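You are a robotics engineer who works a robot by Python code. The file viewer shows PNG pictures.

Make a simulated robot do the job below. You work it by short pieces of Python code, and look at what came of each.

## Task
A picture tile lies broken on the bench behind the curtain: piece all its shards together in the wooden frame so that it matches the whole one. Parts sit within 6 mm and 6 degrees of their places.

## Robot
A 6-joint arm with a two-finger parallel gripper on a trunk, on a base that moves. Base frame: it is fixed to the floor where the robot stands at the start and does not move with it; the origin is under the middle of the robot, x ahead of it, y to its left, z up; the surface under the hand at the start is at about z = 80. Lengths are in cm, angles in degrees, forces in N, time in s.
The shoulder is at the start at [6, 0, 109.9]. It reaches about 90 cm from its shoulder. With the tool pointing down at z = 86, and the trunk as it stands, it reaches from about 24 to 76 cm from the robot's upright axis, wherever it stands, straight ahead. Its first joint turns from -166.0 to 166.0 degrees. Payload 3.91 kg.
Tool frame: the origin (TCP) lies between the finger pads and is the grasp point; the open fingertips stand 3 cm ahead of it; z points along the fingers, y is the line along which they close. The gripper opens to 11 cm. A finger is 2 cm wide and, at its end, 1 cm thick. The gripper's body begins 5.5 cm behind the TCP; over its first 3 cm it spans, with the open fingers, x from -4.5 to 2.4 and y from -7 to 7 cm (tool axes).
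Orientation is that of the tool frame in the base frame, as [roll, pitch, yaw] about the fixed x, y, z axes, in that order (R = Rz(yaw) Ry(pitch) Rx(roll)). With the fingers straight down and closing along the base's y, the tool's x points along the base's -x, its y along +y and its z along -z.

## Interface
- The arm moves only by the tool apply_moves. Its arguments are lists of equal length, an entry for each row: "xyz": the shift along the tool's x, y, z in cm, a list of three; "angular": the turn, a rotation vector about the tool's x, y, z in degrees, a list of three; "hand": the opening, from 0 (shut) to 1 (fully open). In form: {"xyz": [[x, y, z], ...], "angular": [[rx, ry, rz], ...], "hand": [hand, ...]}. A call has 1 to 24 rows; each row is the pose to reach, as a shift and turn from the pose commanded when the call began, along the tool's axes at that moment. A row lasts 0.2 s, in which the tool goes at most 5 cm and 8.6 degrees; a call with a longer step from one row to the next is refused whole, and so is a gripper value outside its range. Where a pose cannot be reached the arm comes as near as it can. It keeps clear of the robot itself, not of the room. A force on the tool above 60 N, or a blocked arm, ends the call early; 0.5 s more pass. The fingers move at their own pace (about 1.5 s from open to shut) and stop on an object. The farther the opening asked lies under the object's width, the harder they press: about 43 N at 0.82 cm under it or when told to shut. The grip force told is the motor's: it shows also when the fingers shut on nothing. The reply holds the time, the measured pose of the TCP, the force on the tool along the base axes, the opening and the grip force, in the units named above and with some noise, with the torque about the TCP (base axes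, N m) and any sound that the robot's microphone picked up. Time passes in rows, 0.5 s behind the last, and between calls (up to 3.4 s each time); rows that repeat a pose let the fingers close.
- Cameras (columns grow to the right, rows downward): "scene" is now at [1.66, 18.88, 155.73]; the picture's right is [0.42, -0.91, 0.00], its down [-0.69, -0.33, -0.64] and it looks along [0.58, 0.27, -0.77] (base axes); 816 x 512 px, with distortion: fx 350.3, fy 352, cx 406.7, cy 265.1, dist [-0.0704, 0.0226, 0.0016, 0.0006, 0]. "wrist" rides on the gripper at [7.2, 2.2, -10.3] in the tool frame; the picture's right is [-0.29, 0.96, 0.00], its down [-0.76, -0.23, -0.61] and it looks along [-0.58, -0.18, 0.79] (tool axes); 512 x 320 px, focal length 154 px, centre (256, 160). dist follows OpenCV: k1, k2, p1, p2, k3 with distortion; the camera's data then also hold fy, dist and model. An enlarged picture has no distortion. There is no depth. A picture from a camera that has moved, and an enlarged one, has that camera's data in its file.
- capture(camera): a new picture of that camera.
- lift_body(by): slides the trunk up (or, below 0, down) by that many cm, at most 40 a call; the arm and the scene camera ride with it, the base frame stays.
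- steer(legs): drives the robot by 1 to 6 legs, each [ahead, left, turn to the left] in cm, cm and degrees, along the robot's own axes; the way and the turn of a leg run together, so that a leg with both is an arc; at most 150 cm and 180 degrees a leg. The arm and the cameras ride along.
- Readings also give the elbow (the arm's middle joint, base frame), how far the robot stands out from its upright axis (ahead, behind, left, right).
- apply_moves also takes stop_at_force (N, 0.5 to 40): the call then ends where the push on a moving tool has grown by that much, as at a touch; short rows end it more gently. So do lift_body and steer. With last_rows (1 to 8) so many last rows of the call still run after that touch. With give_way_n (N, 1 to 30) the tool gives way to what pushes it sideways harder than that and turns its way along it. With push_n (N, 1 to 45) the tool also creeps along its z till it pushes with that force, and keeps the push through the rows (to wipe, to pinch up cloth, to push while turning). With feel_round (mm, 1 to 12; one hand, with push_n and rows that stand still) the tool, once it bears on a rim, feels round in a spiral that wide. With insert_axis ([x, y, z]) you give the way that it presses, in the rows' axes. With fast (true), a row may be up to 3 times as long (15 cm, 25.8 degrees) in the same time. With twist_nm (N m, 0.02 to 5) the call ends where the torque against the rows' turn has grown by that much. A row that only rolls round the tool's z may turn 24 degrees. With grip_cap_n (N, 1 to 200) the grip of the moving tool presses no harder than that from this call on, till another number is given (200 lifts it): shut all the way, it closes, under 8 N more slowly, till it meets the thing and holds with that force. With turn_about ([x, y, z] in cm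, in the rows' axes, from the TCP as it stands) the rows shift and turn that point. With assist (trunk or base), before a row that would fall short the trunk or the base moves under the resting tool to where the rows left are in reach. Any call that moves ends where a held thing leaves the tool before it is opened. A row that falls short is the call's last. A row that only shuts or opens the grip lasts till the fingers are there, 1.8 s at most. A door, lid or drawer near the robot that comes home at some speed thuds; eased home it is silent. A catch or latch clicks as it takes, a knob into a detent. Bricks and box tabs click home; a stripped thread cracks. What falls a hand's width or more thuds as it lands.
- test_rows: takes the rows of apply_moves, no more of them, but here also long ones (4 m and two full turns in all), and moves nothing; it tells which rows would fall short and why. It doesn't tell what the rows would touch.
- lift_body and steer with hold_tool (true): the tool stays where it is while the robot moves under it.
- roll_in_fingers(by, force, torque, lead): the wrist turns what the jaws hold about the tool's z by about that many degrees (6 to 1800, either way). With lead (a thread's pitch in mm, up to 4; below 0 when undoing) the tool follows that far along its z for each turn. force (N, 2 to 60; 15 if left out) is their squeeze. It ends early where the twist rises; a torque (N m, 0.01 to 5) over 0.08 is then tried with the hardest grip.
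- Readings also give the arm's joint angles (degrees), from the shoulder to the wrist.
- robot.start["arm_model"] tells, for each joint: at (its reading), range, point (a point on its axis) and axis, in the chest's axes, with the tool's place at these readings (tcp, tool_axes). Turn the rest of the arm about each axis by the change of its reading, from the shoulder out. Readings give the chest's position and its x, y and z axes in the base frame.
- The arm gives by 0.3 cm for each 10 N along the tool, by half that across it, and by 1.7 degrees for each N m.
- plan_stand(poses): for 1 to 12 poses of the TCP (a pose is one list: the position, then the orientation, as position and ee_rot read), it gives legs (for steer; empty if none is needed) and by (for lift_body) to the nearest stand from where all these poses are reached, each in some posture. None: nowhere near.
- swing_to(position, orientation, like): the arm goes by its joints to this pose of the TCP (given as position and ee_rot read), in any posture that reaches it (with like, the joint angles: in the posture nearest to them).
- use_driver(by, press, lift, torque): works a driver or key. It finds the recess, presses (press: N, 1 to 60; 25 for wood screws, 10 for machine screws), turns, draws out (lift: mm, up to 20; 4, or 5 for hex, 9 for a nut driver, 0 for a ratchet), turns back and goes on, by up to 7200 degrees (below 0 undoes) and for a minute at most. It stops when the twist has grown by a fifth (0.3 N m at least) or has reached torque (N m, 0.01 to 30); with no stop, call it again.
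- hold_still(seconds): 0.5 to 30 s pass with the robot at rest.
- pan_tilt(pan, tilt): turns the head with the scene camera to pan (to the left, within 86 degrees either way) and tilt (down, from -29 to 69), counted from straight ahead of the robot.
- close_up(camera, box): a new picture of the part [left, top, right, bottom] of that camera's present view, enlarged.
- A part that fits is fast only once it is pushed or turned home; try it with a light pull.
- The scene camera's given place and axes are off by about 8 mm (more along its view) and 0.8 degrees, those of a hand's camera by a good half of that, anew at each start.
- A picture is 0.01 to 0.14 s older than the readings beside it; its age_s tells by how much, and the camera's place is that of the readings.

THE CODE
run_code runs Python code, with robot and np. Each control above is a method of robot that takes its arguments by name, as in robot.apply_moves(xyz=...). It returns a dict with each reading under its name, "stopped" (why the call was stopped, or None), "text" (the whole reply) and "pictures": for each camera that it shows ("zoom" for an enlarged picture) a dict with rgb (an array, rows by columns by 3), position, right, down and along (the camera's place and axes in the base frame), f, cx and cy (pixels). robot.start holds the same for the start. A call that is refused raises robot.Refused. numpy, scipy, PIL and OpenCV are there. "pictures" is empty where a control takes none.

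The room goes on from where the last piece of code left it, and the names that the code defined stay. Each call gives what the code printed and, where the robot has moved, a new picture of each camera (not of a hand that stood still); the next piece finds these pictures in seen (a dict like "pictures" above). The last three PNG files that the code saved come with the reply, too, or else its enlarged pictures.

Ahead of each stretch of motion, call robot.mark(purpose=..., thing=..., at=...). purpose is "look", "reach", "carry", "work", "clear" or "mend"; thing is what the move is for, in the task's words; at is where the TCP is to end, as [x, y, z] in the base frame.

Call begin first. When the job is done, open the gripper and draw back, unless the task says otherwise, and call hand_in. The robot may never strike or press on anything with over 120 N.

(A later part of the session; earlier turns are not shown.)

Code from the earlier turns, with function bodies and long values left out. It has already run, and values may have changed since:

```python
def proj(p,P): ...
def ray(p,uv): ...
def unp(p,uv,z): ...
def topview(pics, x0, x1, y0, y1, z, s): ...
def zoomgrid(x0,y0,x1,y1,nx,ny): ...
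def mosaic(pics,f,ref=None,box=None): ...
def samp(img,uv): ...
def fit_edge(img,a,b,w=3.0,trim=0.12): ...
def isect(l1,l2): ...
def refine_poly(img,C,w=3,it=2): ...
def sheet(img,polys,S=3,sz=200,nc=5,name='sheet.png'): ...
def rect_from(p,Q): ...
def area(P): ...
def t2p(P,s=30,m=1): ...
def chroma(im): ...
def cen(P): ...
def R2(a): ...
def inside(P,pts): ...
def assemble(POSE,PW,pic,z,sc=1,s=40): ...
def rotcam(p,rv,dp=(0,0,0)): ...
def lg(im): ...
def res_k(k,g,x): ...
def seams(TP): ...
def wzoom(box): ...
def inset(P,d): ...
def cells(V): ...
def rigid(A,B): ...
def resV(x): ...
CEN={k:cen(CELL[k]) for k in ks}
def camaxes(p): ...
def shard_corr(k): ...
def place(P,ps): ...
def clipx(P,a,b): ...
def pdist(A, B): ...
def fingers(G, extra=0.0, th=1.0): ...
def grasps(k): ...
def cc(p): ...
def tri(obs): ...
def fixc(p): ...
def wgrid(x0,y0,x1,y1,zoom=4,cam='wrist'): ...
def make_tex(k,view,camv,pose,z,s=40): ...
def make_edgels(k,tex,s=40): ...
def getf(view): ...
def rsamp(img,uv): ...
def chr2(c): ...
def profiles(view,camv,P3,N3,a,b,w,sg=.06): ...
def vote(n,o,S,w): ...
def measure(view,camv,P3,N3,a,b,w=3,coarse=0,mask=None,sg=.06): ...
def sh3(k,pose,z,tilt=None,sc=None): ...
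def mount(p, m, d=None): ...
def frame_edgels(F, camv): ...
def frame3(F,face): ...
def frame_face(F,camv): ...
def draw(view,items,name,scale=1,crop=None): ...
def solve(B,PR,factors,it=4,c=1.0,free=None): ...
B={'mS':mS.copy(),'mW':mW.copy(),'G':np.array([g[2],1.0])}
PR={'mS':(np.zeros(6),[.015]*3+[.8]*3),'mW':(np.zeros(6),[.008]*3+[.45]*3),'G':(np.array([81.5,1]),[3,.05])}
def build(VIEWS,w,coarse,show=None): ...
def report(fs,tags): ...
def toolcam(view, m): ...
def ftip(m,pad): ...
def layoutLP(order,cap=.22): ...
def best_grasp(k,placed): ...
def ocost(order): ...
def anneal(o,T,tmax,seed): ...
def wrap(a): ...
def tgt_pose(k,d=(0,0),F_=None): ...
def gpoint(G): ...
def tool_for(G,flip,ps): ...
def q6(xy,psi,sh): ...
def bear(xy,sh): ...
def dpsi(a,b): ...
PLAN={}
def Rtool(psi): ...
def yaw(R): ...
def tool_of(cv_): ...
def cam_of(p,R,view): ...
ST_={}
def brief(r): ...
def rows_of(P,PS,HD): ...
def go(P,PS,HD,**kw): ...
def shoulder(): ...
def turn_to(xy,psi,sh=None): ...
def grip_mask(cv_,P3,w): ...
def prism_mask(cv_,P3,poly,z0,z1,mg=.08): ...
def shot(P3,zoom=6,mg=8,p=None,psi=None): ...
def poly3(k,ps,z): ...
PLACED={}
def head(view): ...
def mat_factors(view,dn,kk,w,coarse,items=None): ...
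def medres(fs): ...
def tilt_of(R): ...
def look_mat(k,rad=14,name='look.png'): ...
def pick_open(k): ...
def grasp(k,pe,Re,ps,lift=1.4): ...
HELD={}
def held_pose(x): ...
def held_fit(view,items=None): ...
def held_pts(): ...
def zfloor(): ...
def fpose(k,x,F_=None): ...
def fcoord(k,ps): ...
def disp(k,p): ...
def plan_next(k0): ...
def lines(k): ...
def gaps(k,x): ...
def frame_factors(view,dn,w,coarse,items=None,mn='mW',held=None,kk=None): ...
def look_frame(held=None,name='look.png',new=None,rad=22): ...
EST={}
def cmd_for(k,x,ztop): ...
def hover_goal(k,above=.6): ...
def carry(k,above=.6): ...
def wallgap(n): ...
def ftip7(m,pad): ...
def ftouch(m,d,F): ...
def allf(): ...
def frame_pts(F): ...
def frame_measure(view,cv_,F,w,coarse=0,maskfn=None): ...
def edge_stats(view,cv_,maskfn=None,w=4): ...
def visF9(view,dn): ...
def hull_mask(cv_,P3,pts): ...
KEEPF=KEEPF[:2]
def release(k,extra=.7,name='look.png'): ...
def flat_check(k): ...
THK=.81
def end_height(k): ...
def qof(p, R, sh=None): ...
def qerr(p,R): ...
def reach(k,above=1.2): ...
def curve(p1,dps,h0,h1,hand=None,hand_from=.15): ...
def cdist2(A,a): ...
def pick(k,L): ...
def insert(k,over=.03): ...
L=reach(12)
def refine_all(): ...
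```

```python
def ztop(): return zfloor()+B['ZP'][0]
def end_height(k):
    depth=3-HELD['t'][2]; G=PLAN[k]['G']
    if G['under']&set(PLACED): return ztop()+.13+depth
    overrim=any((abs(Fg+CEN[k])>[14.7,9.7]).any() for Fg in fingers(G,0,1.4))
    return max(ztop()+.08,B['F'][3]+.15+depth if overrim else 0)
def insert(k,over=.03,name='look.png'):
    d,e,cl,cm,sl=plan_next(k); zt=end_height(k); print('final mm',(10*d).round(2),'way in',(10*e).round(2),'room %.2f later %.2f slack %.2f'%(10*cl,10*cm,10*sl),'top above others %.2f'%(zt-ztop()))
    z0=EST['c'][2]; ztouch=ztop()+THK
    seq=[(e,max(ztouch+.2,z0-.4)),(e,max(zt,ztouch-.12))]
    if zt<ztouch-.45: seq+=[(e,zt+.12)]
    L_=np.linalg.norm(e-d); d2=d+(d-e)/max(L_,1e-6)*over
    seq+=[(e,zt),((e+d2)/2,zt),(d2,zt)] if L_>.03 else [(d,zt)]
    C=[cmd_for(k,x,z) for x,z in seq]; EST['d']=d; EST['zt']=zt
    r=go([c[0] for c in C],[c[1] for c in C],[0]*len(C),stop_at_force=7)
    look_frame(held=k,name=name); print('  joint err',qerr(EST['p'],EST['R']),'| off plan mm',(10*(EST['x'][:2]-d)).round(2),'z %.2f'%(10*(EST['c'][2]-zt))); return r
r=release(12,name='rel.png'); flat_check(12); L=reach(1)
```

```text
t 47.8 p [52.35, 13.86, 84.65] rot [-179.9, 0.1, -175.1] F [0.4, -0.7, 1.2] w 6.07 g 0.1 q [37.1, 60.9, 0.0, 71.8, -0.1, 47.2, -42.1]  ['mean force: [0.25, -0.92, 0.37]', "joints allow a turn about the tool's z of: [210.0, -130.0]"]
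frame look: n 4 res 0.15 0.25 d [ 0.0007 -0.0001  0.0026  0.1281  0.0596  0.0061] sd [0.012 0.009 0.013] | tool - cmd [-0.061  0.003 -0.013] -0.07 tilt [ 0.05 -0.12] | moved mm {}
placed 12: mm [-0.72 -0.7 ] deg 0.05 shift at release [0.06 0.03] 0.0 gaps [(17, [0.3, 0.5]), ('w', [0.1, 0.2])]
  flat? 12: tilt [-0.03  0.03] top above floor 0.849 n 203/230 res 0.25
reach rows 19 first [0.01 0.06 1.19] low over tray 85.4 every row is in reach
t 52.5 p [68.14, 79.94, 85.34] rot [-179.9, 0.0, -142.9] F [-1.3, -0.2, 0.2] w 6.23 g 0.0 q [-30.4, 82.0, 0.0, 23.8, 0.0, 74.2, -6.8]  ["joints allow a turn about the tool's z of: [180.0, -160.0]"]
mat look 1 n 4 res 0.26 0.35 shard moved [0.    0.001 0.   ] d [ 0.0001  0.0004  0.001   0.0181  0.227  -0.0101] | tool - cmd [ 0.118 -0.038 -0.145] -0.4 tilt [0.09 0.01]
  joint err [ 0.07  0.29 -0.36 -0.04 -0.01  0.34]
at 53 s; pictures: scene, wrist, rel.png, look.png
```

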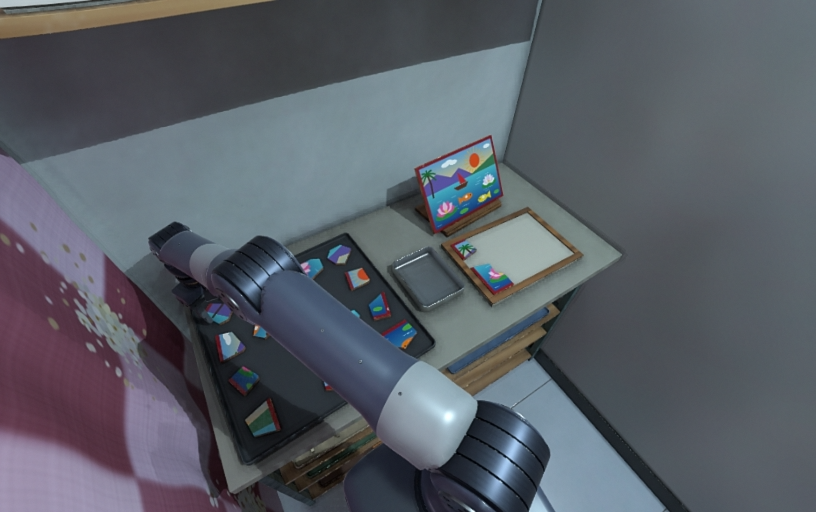

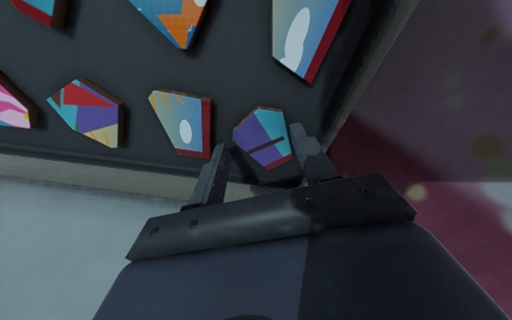

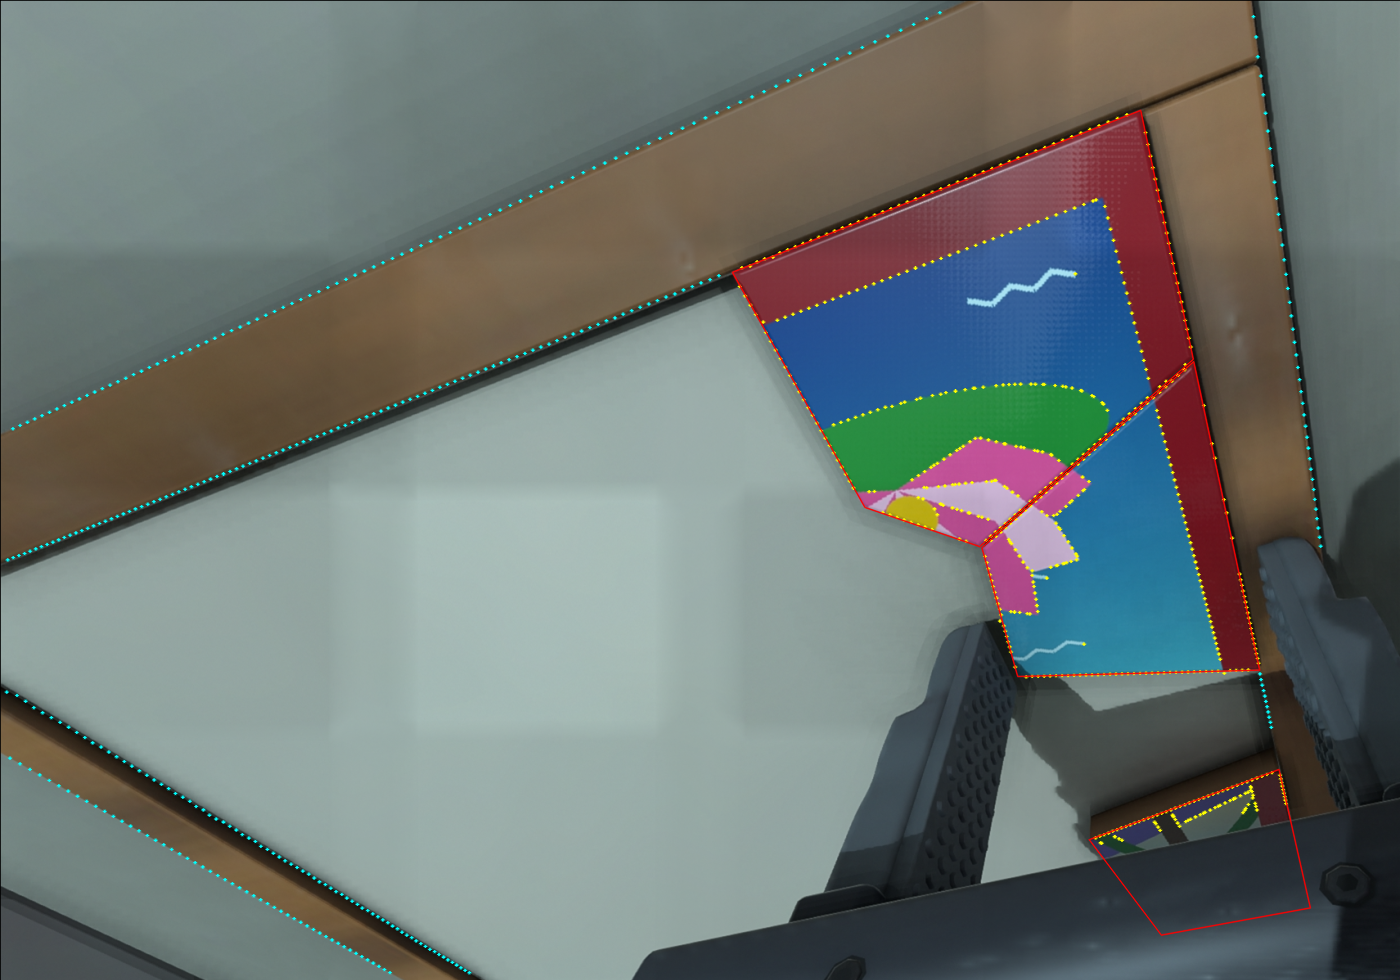

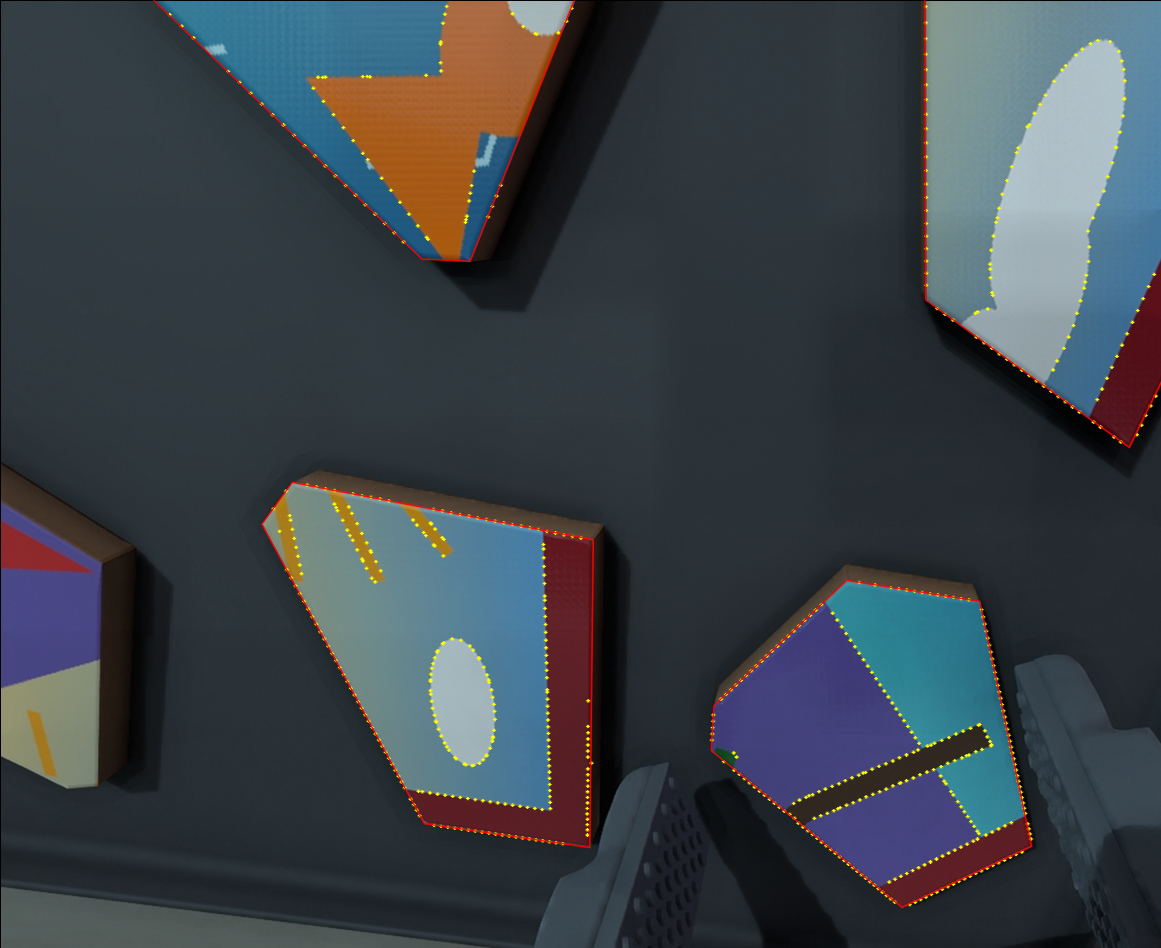

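```python
def pick_open(k):
    G=PLAN[k]['G']; return (G['y1']-G['y0'])*B['G'][1]+2*min(.5,PLAN[k]['room']/2)
def hover_goal(k,above=.6):
    d,e,cl,cm,sl=plan_next(k); ps=fpose(k,np.r_[e,0]); R,t=HELD.get('R'),HELD.get('t')
    psi=wrap(ps[2]+np.arctan2(R[1,0],R[0,0])); o=Rtool(psi)@t
    return np.r_[ps[:2],ztop()+THK+above]-o,psi
pick(1,L); carry(1); look_frame(held=1); print('  joint err',qerr(EST['p'],EST['R']),plan_next(1))
```

```text
t 54.7 p [67.98, 80.25, 85.46] rot [180.0, -0.3, -142.4] F [-0.2, 0.1, -1.1] w 5.60 g 9.7 q [-30.5, 81.9, 0.0, 23.8, -0.1, 74.5, -7.1]  ["joints allow a turn about the tool's z of: [180.0, -160.0]"]
width expected 5.68
held 1 n 234/237 res 0.36 rot [ 0.38 -0.19  0.47] shift [-0.002 -0.01   0.075] sd [0.25 0.27 0.12] [0.016 0.005 0.027]
  grip depth 0.30
carry rows 20 low over tray 86.6 every row is in reach
t 59.8 p [56.12, 11.33, 86.14] rot [179.9, -0.2, -99.9] F [1.2, 0.9, 0.3] w 5.60 g 9.6 q [36.7, 64.6, 0.0, 59.7, -0.3, 55.7, -116.7]  ["joints allow a turn about the tool's z of: [290.0, -50.0]"]
held 1 n 148/236 res 0.22 rot [-0.05 -0.11  0.41] shift [ 0.02  -0.008  0.042] sd [0.32 0.43 0.15] [0.02  0.005 0.032]
frame look: n 4 res 0.14 0.21 d [-0.0003 -0.0001 -0.0007  0.0658  0.1798  0.0791] sd [0.017 0.016 0.005] | tool - cmd [ 0.01  -0.121  0.02 ] -0.01 tilt [-0.23 -0.07] | moved mm {}
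  shard 1 at mm [ 8.44 -1.64] deg 0.06 tilt [ 0.26 -0.05] bottom above floor 1.50 tips 1.99 gaps [(9, [2.8, 2.5]), (12, [2.4, 2.4]), ('w', [9.3, 9.3])]
  joint err [ 0.02  0.15 -0.37 -0.23  0.37  0.12] (array([-0.0640726, -0.1338413]), array([ 0.69956283, -0.15743331]), np.float64(0.20856014300365133), np.float64(0.18632823018094477), np.float64(0.0))
at 60 s; pictures: scene, wrist, held.png, look.png
```

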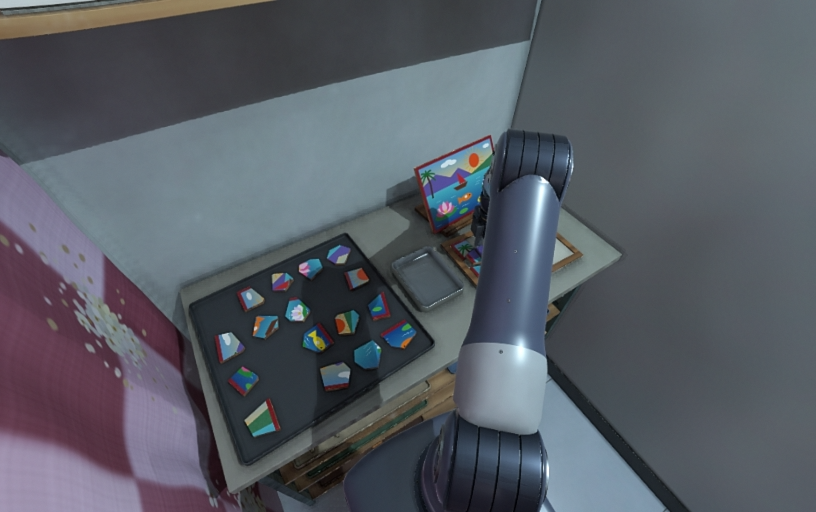

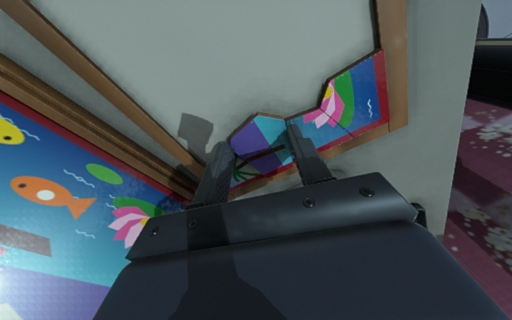

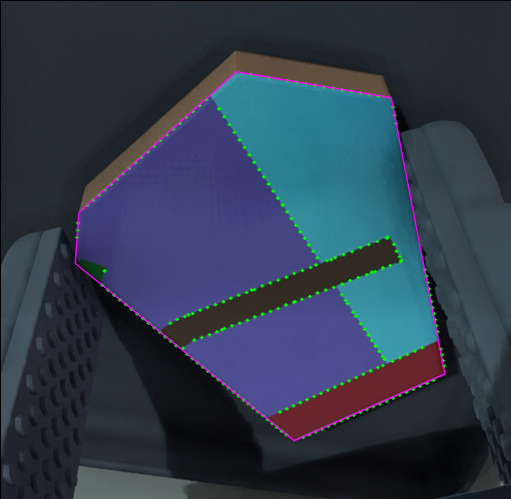

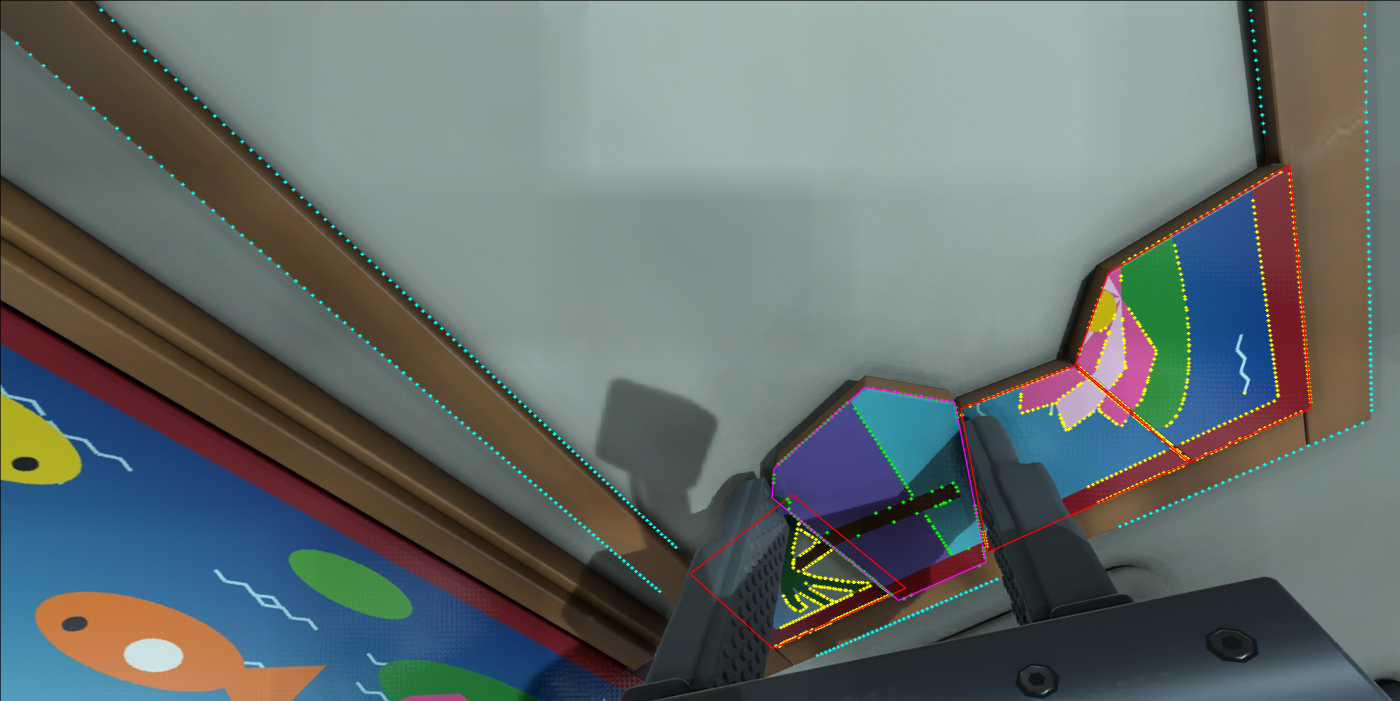

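```python
r=insert(1)
```

```text
final mm [-0.64 -1.34] way in [ 7.   -1.57] room 2.09 later 1.86 slack 0.00 top above others 0.46
t 61.1 p [56.24, 12.33, 85.2] rot [180.0, -0.3, -99.9] F [0.6, -1.6, 0.7] w 5.60 g 9.8 q [35.9, 65.0, 0.0, 61.2, -0.4, 53.7, -115.8]  ["joints allow a turn about the tool's z of: [280.0, -50.0]"]
held 1 n 153/236 res 0.22 rot [-0.05 -0.13  0.42] shift [ 0.013 -0.011  0.054] sd [0.34 0.37 0.14] [0.019 0.005 0.032]
frame look: n 4 res 0.16 0.22 d [-0.0011  0.001  -0.0001 -0.0495  0.1654  0.0239] sd [0.016 0.014 0.005] | tool - cmd [ 0.068 -0.147 -0.01 ] 0.04 tilt [-0.11 -0.2 ] | moved mm {9: [np.float64(-0.2), np.float64(0.1), np.float64(-0.1)]}
  shard 1 at mm [-0.63 -0.69] deg 0.03 tilt [0.13 0.07] bottom above floor 0.46 tips 0.95 gaps [(9, [0.2, 0.0]), (12, [0.9, 1.0]), ('w', [0.3, 0.3])]
  joint err [-0.    0.17 -0.37 -0.28  0.16  0.13] | off plan mm [0.01 0.65] z -0.44
at 61 s; pictures: scene, wrist, look.png
```

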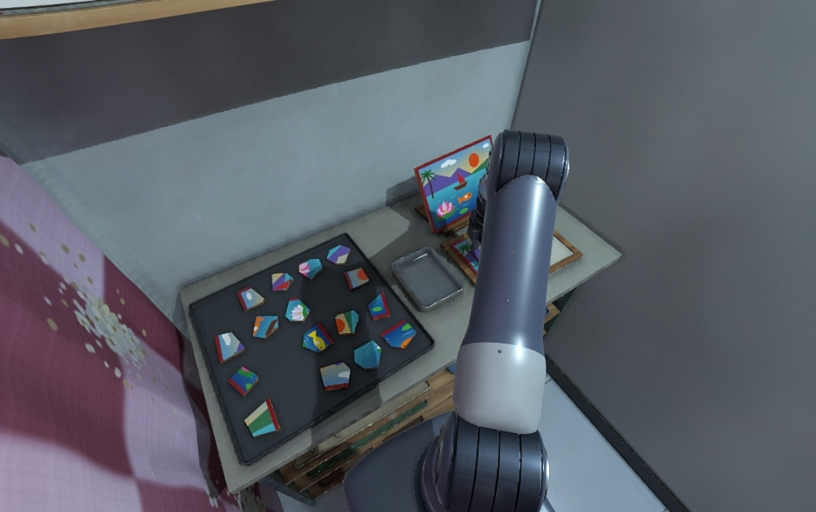

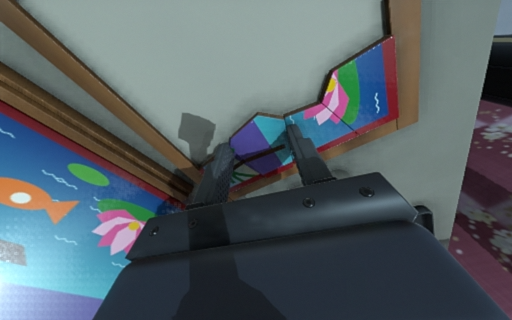

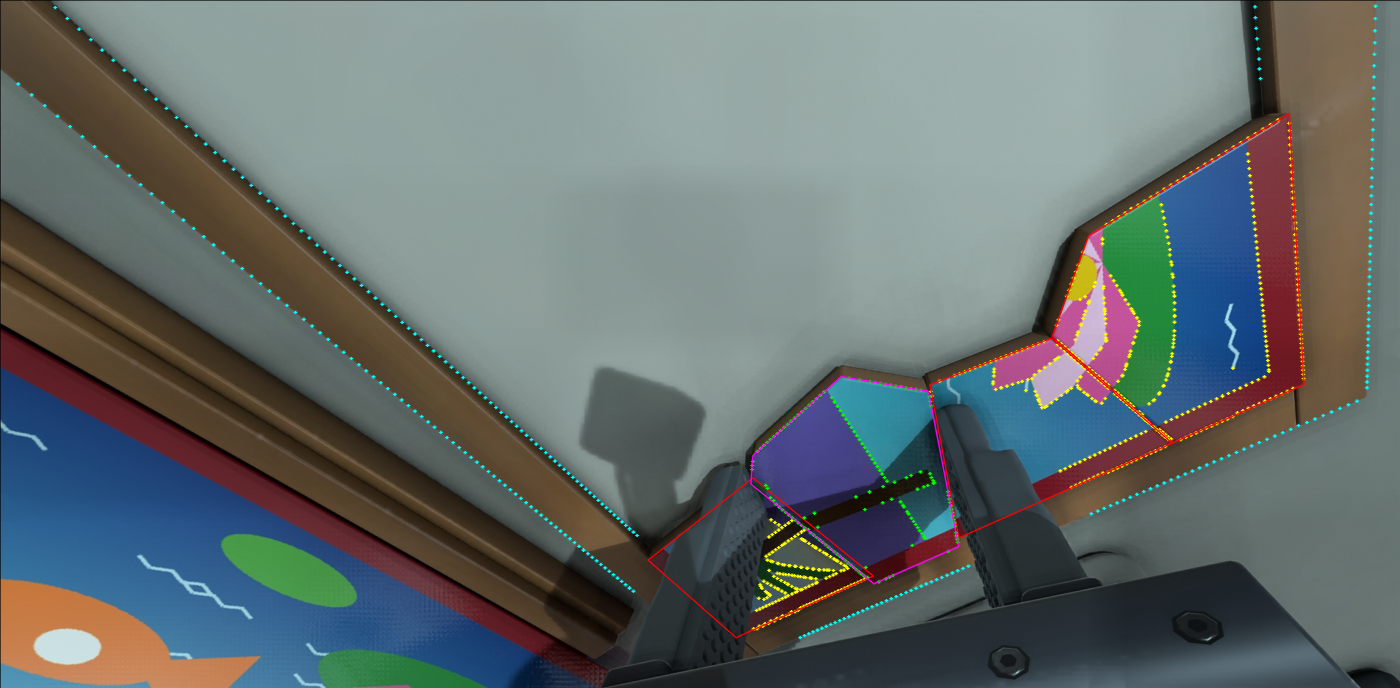

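```python
def nudge(k,d,zt=None,name='look.png'):
    zt=EST['c'][2] if zt is None else zt; c=cmd_for(k,np.array(d),zt); EST['d']=np.array(d)
    r=go([c[0]],[c[1]],[0],stop_at_force=7); look_frame(held=k,name=name); print('  joint err',qerr(EST['p'],EST['R']),'| off plan mm',(10*(EST['x'][:2]-d)).round(2),'z %.2f'%(10*(EST['c'][2]-zt))); return r
r=nudge(1,[-.02,-.135],zt=EST['c'][2]+.01)
```

```text
t 61.6 p [56.19, 12.32, 85.2] rot [180.0, -0.3, -100.0] F [0.9, -1.7, -1.1] w 5.60 g 10.1 q [35.9, 65.0, 0.0, 61.3, -0.4, 53.6, -115.8]  ["joints allow a turn about the tool's z of: [280.0, -50.0]"]
held 1 n 154/237 res 0.21 rot [-0.01 -0.21  0.41] shift [ 0.009 -0.012  0.061] sd [0.35 0.36 0.14] [0.019 0.006 0.033]
frame look: n 4 res 0.15 0.2 d [-0.0012  0.0009 -0.0002 -0.0509  0.1602  0.0282] sd [0.016 0.014 0.005] | tool - cmd [ 0.085 -0.099 -0.017] 0.01 tilt [-0.11 -0.22] | moved mm {}
  shard 1 at mm [-0.69 -1.11] deg -0.01 tilt [0.08 0.01] bottom above floor 0.45 tips 0.95 gaps [(9, [0.6, 0.4]), (12, [0.5, 0.6]), ('w', [0.2, 0.2])]
  joint err [-0.06  0.16 -0.32 -0.29  0.12  0.21] | off plan mm [-0.49  0.24] z -0.15
at 62 s; pictures: scene, wrist, look.png
```

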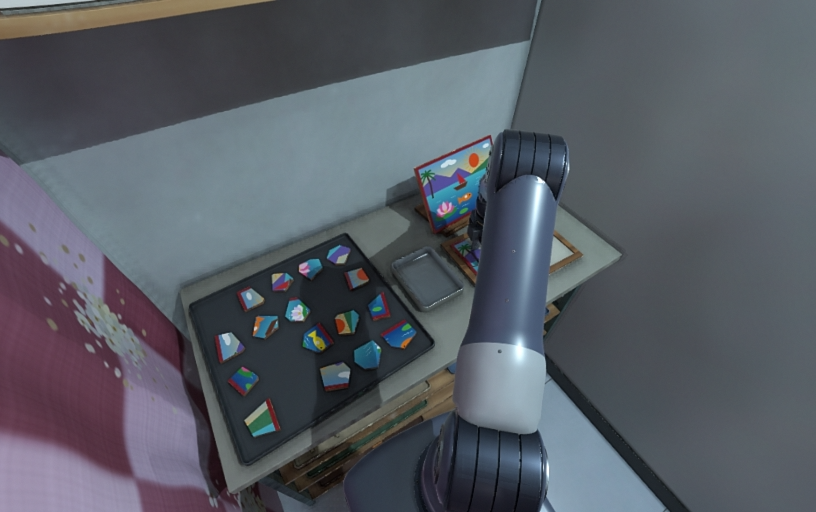

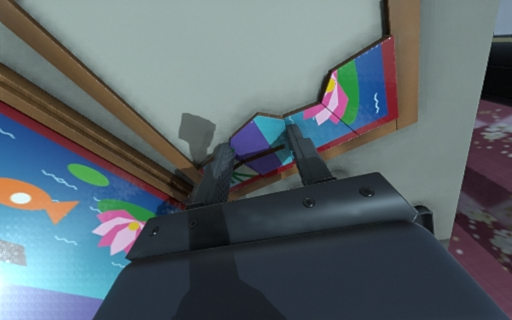

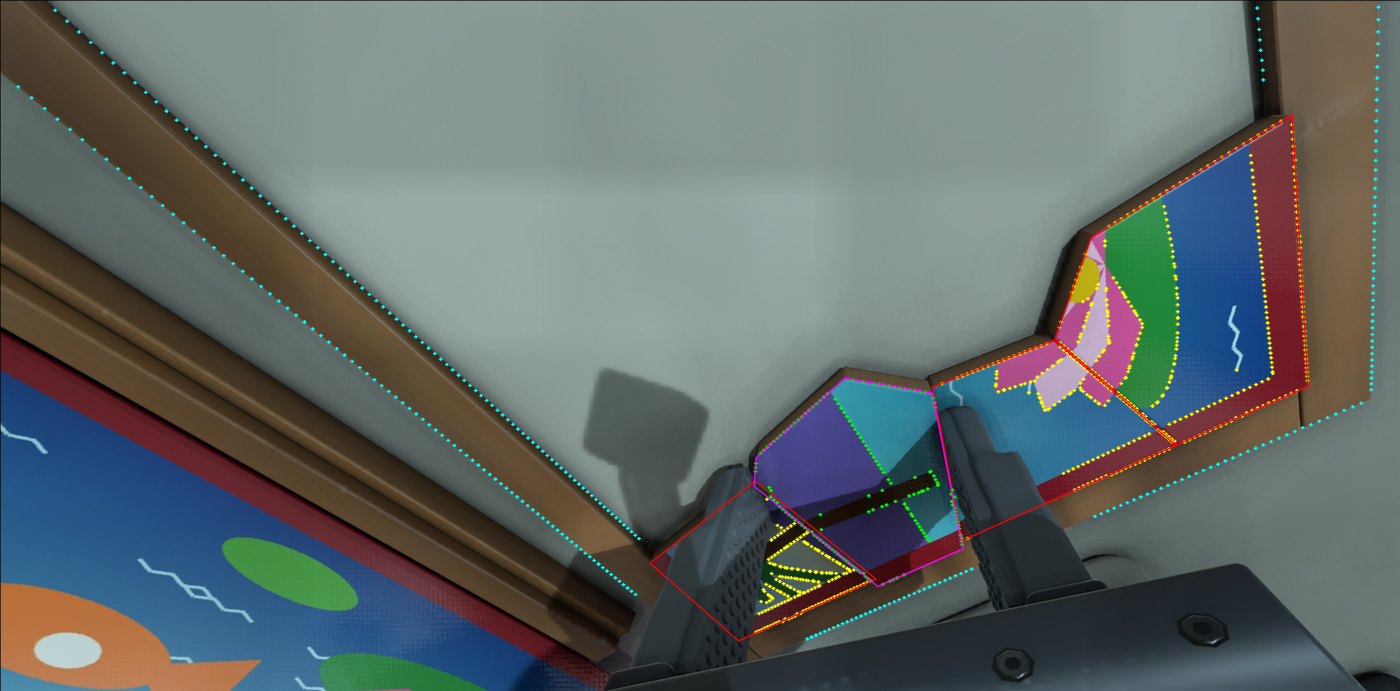

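```python
r=release(1); flat_check(1)
```

```text
t 62.2 p [56.01, 12.3, 85.18] rot [179.8, 0.1, -100.2] F [-0.8, -0.3, -0.2] w 6.29 g 0.1 q [36.0, 64.9, 0.0, 61.4, -0.1, 53.7, -116.0]  ['mean force: [0.69, -0.8, -0.53]', "joints allow a turn about the tool's z of: [280.0, -50.0]"]
frame look: n 5 res 0.16 0.22 d [-0.0011 -0.0001 -0.0006 -0.0445  0.0961  0.0404] sd [0.016 0.014 0.005] | tool - cmd [ 0.011 -0.001 -0.018] -0.05 tilt [-0.09  0.09] | moved mm {}
placed 1: mm [-0.63 -1.11] deg -0.22 shift at release [0.06 0.  ] -0.21 gaps [(9, [0.7, 0.4]), (12, [0.7, 0.5]), ('w', [0.3, 0.2])]
  flat? 1: tilt [ 0.26 -0.01] top above floor 0.873 n 181/259 res 0.22
at 62 s; pictures: scene, wrist, look.png
```

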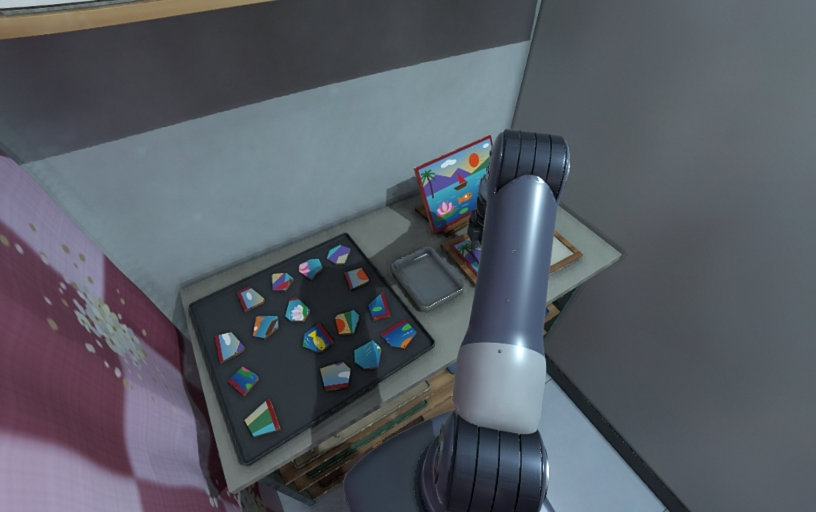

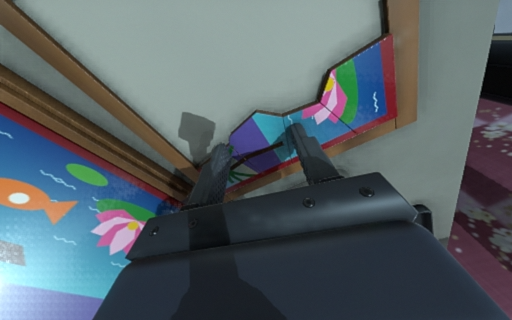

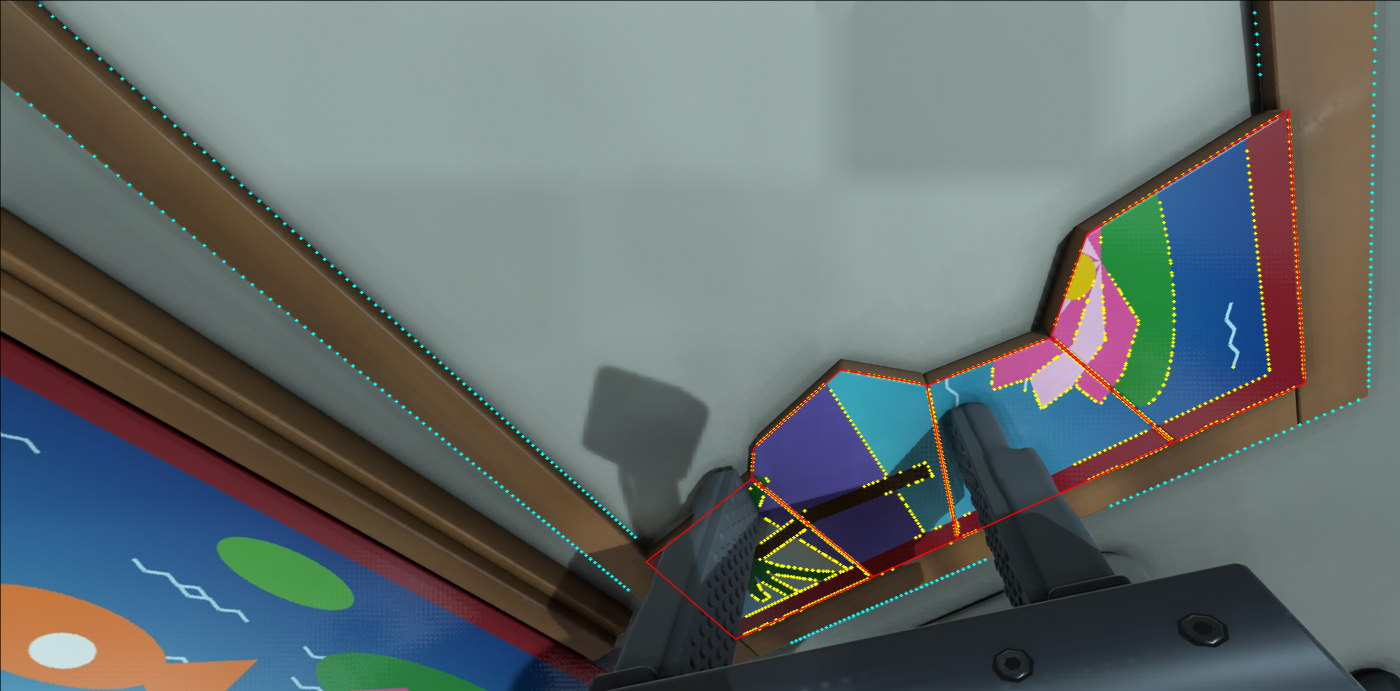

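```python
L=reach(11); pick(11,L); carry(11); look_frame(held=11); print('  joint err',qerr(EST['p'],EST['R']))
ST_['r']=robot.hold_still(seconds=.5); look_frame(held=11,name=None); print('  joint err',qerr(EST['p'],EST['R']),plan_next(11))
```

```text
reach rows 19 first [-0.01  0.05  1.14] low over tray 86.3 every row is in reach
t 67.2 p [46.95, 76.84, 85.18] rot [180.0, -0.1, -150.2] F [-0.1, 0.2, -0.9] w 5.72 g 0.2 q [-40.0, 55.2, 0.0, 83.6, 0.1, 41.3, 10.0]  ["joints allow a turn about the tool's z of: [160.0, -180.0]"]
mat look 11 n 3 res 0.13 0.12 shard moved [-0.     0.001 -0.   ] d [ 0.0001 -0.      0.0009 -0.0578  0.049   0.0061] | tool - cmd [-0.018 -0.052 -0.108] 0.04 tilt [-0.06 -0.05]
  joint err [ 0.03  0.12  0.03  0.   -0.07 -0.08]
t 70.2 p [46.96, 76.86, 85.13] rot [180.0, -0.2, -150.1] F [-0.3, -0.3, 0.5] w 4.62 g 11.6 q [-40.0, 55.3, 0.0, 83.5, 0.1, 41.3, 9.9]  ["joints allow a turn about the tool's z of: [160.0, -180.0]"]
width expected 4.73
held 11 n 186/186 res 0.11 rot [-0.25 -0.3  -0.31] shift [-0.008 -0.002  0.037] sd [0.39 0.32 0.12] [0.028 0.006 0.041]
  grip depth 0.33
carry rows 20 low over tray 87.1 every row is in reach
t 75.2 p [47.32, 4.97, 86.15] rot [179.9, -0.3, -85.7] F [0.5, -0.3, 0.1] w 4.62 g 11.0 q [47.6, 61.7, 0.0, 66.3, -0.2, 51.7, -141.9]  ["joints allow a turn about the tool's z of: [310.0, -30.0]"]
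held 11 n 185/185 res 0.22 rot [-0.09  0.07 -0.25] shift [ 0.024 -0.     0.019] sd [0.46 0.35 0.13] [0.03  0.007 0.045]
frame look: n 4 res 0.18 0.15 d [ 0.0005 -0.0006 -0.0005 -0.0768  0.0835  0.059 ] sd [0.017 0.027 0.017] | tool - cmd [ 0.019 -0.027  0.056] -0.15 tilt [ 0.   -0.18] | moved mm {}
  shard 11 at mm [1.6  1.85] deg -0.21 tilt [0.09 0.26] bottom above floor 1.52 tips 1.98 gaps [(17, [3.2, 3.2]), ('w', [2.8, 2.6])]
  joint err [-0.04 -0.08  0.05 -0.16 -0.11  0.29]
held 11 n 185/185 res 0.22 rot [-0.14  0.1  -0.25] shift [ 0.026 -0.     0.015] sd [0.46 0.35 0.13] [0.03  0.007 0.045]
frame look: n 4 res 0.18 0.15 d [ 0.0004 -0.0006 -0.0005 -0.0703  0.0767  0.0552] sd [0.017 0.027 0.017] | tool - cmd [ 0.025 -0.033  0.062] -0.14 tilt [ 0.   -0.18] | moved mm {}
  shard 11 at mm [1.69 1.9 ] deg -0.20 tilt [0.13 0.3 ] bottom above floor 1.53 tips 1.99 gaps [(17, [3.3, 3.2]), ('w', [2.8, 2.6])]
  joint err [-0.04 -0.08  0.03 -0.16 -0.09  0.28] (array([-0.1284125 , -0.03913978]), array([0.09387163, 0.16669713]), 0.25, np.float64(0.18705758310465184), np.float64(0.0))
at 76 s; pictures: scene, wrist, held.png, look.png
```

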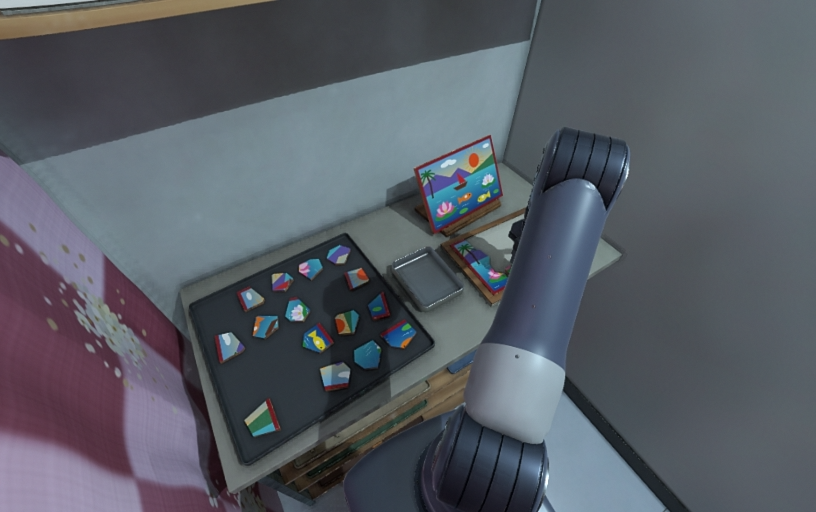

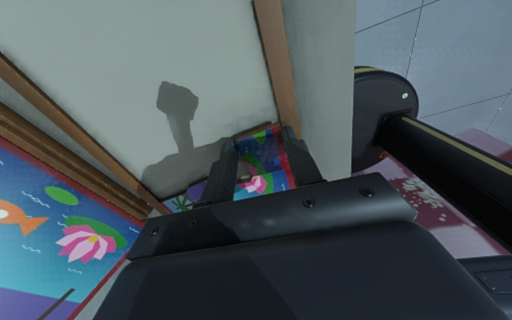

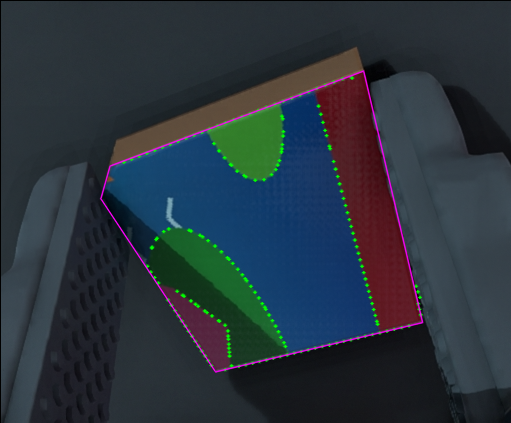

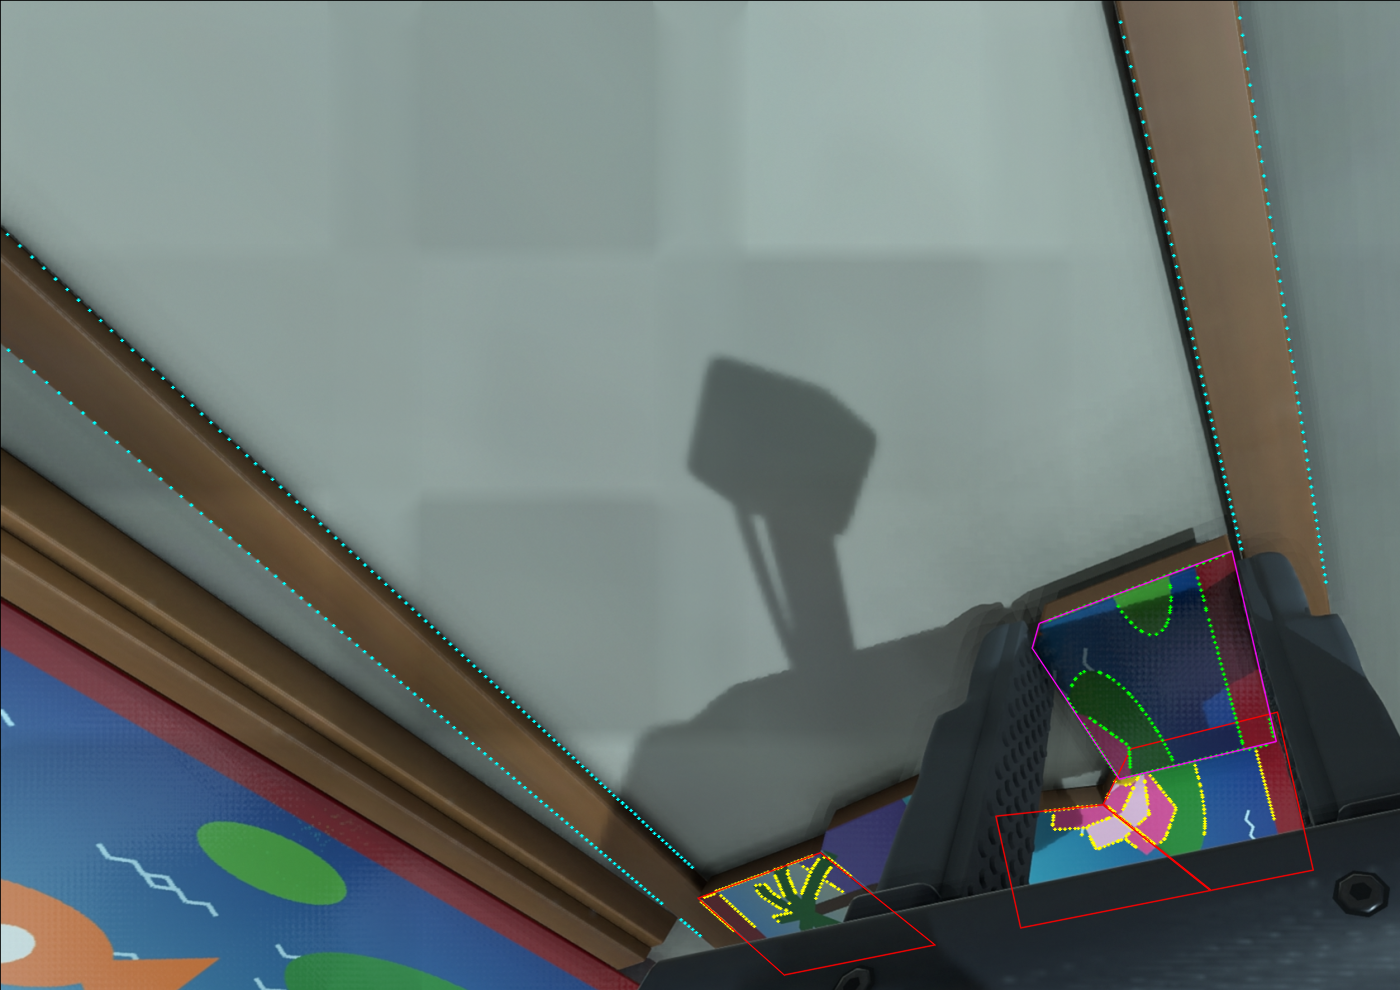

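```python
r=insert(11)
```

```text
final mm [-1.28 -0.39] way in [0.94 1.67] room 2.50 later 1.87 slack 0.00 top above others 0.08
t 77.2 p [47.07, 5.2, 84.75] rot [-180.0, -0.3, -85.7] F [0.8, 0.1, 1.9] w 4.62 g 10.9 q [47.6, 62.9, 0.0, 67.1, -0.2, 49.7, -141.9]  ["joints allow a turn about the tool's z of: [310.0, -30.0]"]
held 11 n 184/184 res 0.14 rot [-0.49 -0.29 -0.34] shift [0.022 0.002 0.002] sd [0.44 0.35 0.13] [0.028 0.006 0.042]
frame look: n 3 res 0.28 0.19 d [-0.0011 -0.0009  0.0005 -0.0984  0.0763  0.0396] sd [0.016 0.03  0.018] | tool - cmd [ 0.036 -0.083 -0.002] -0.35 tilt [ 0.11 -0.19] | moved mm {}
  shard 11 at mm [-1.04 -0.45] deg -0.12 tilt [ 0.4  -0.06] bottom above floor 0.07 tips 0.52 gaps [(17, [0.5, 0.5]), ('w', [0.4, 0.3])]
  joint err [ 0.01  0.01 -0.02 -0.07 -0.2   0.38] | off plan mm [ 0.25 -0.06] z -0.52
at 77 s; pictures: scene, wrist, look.png
```

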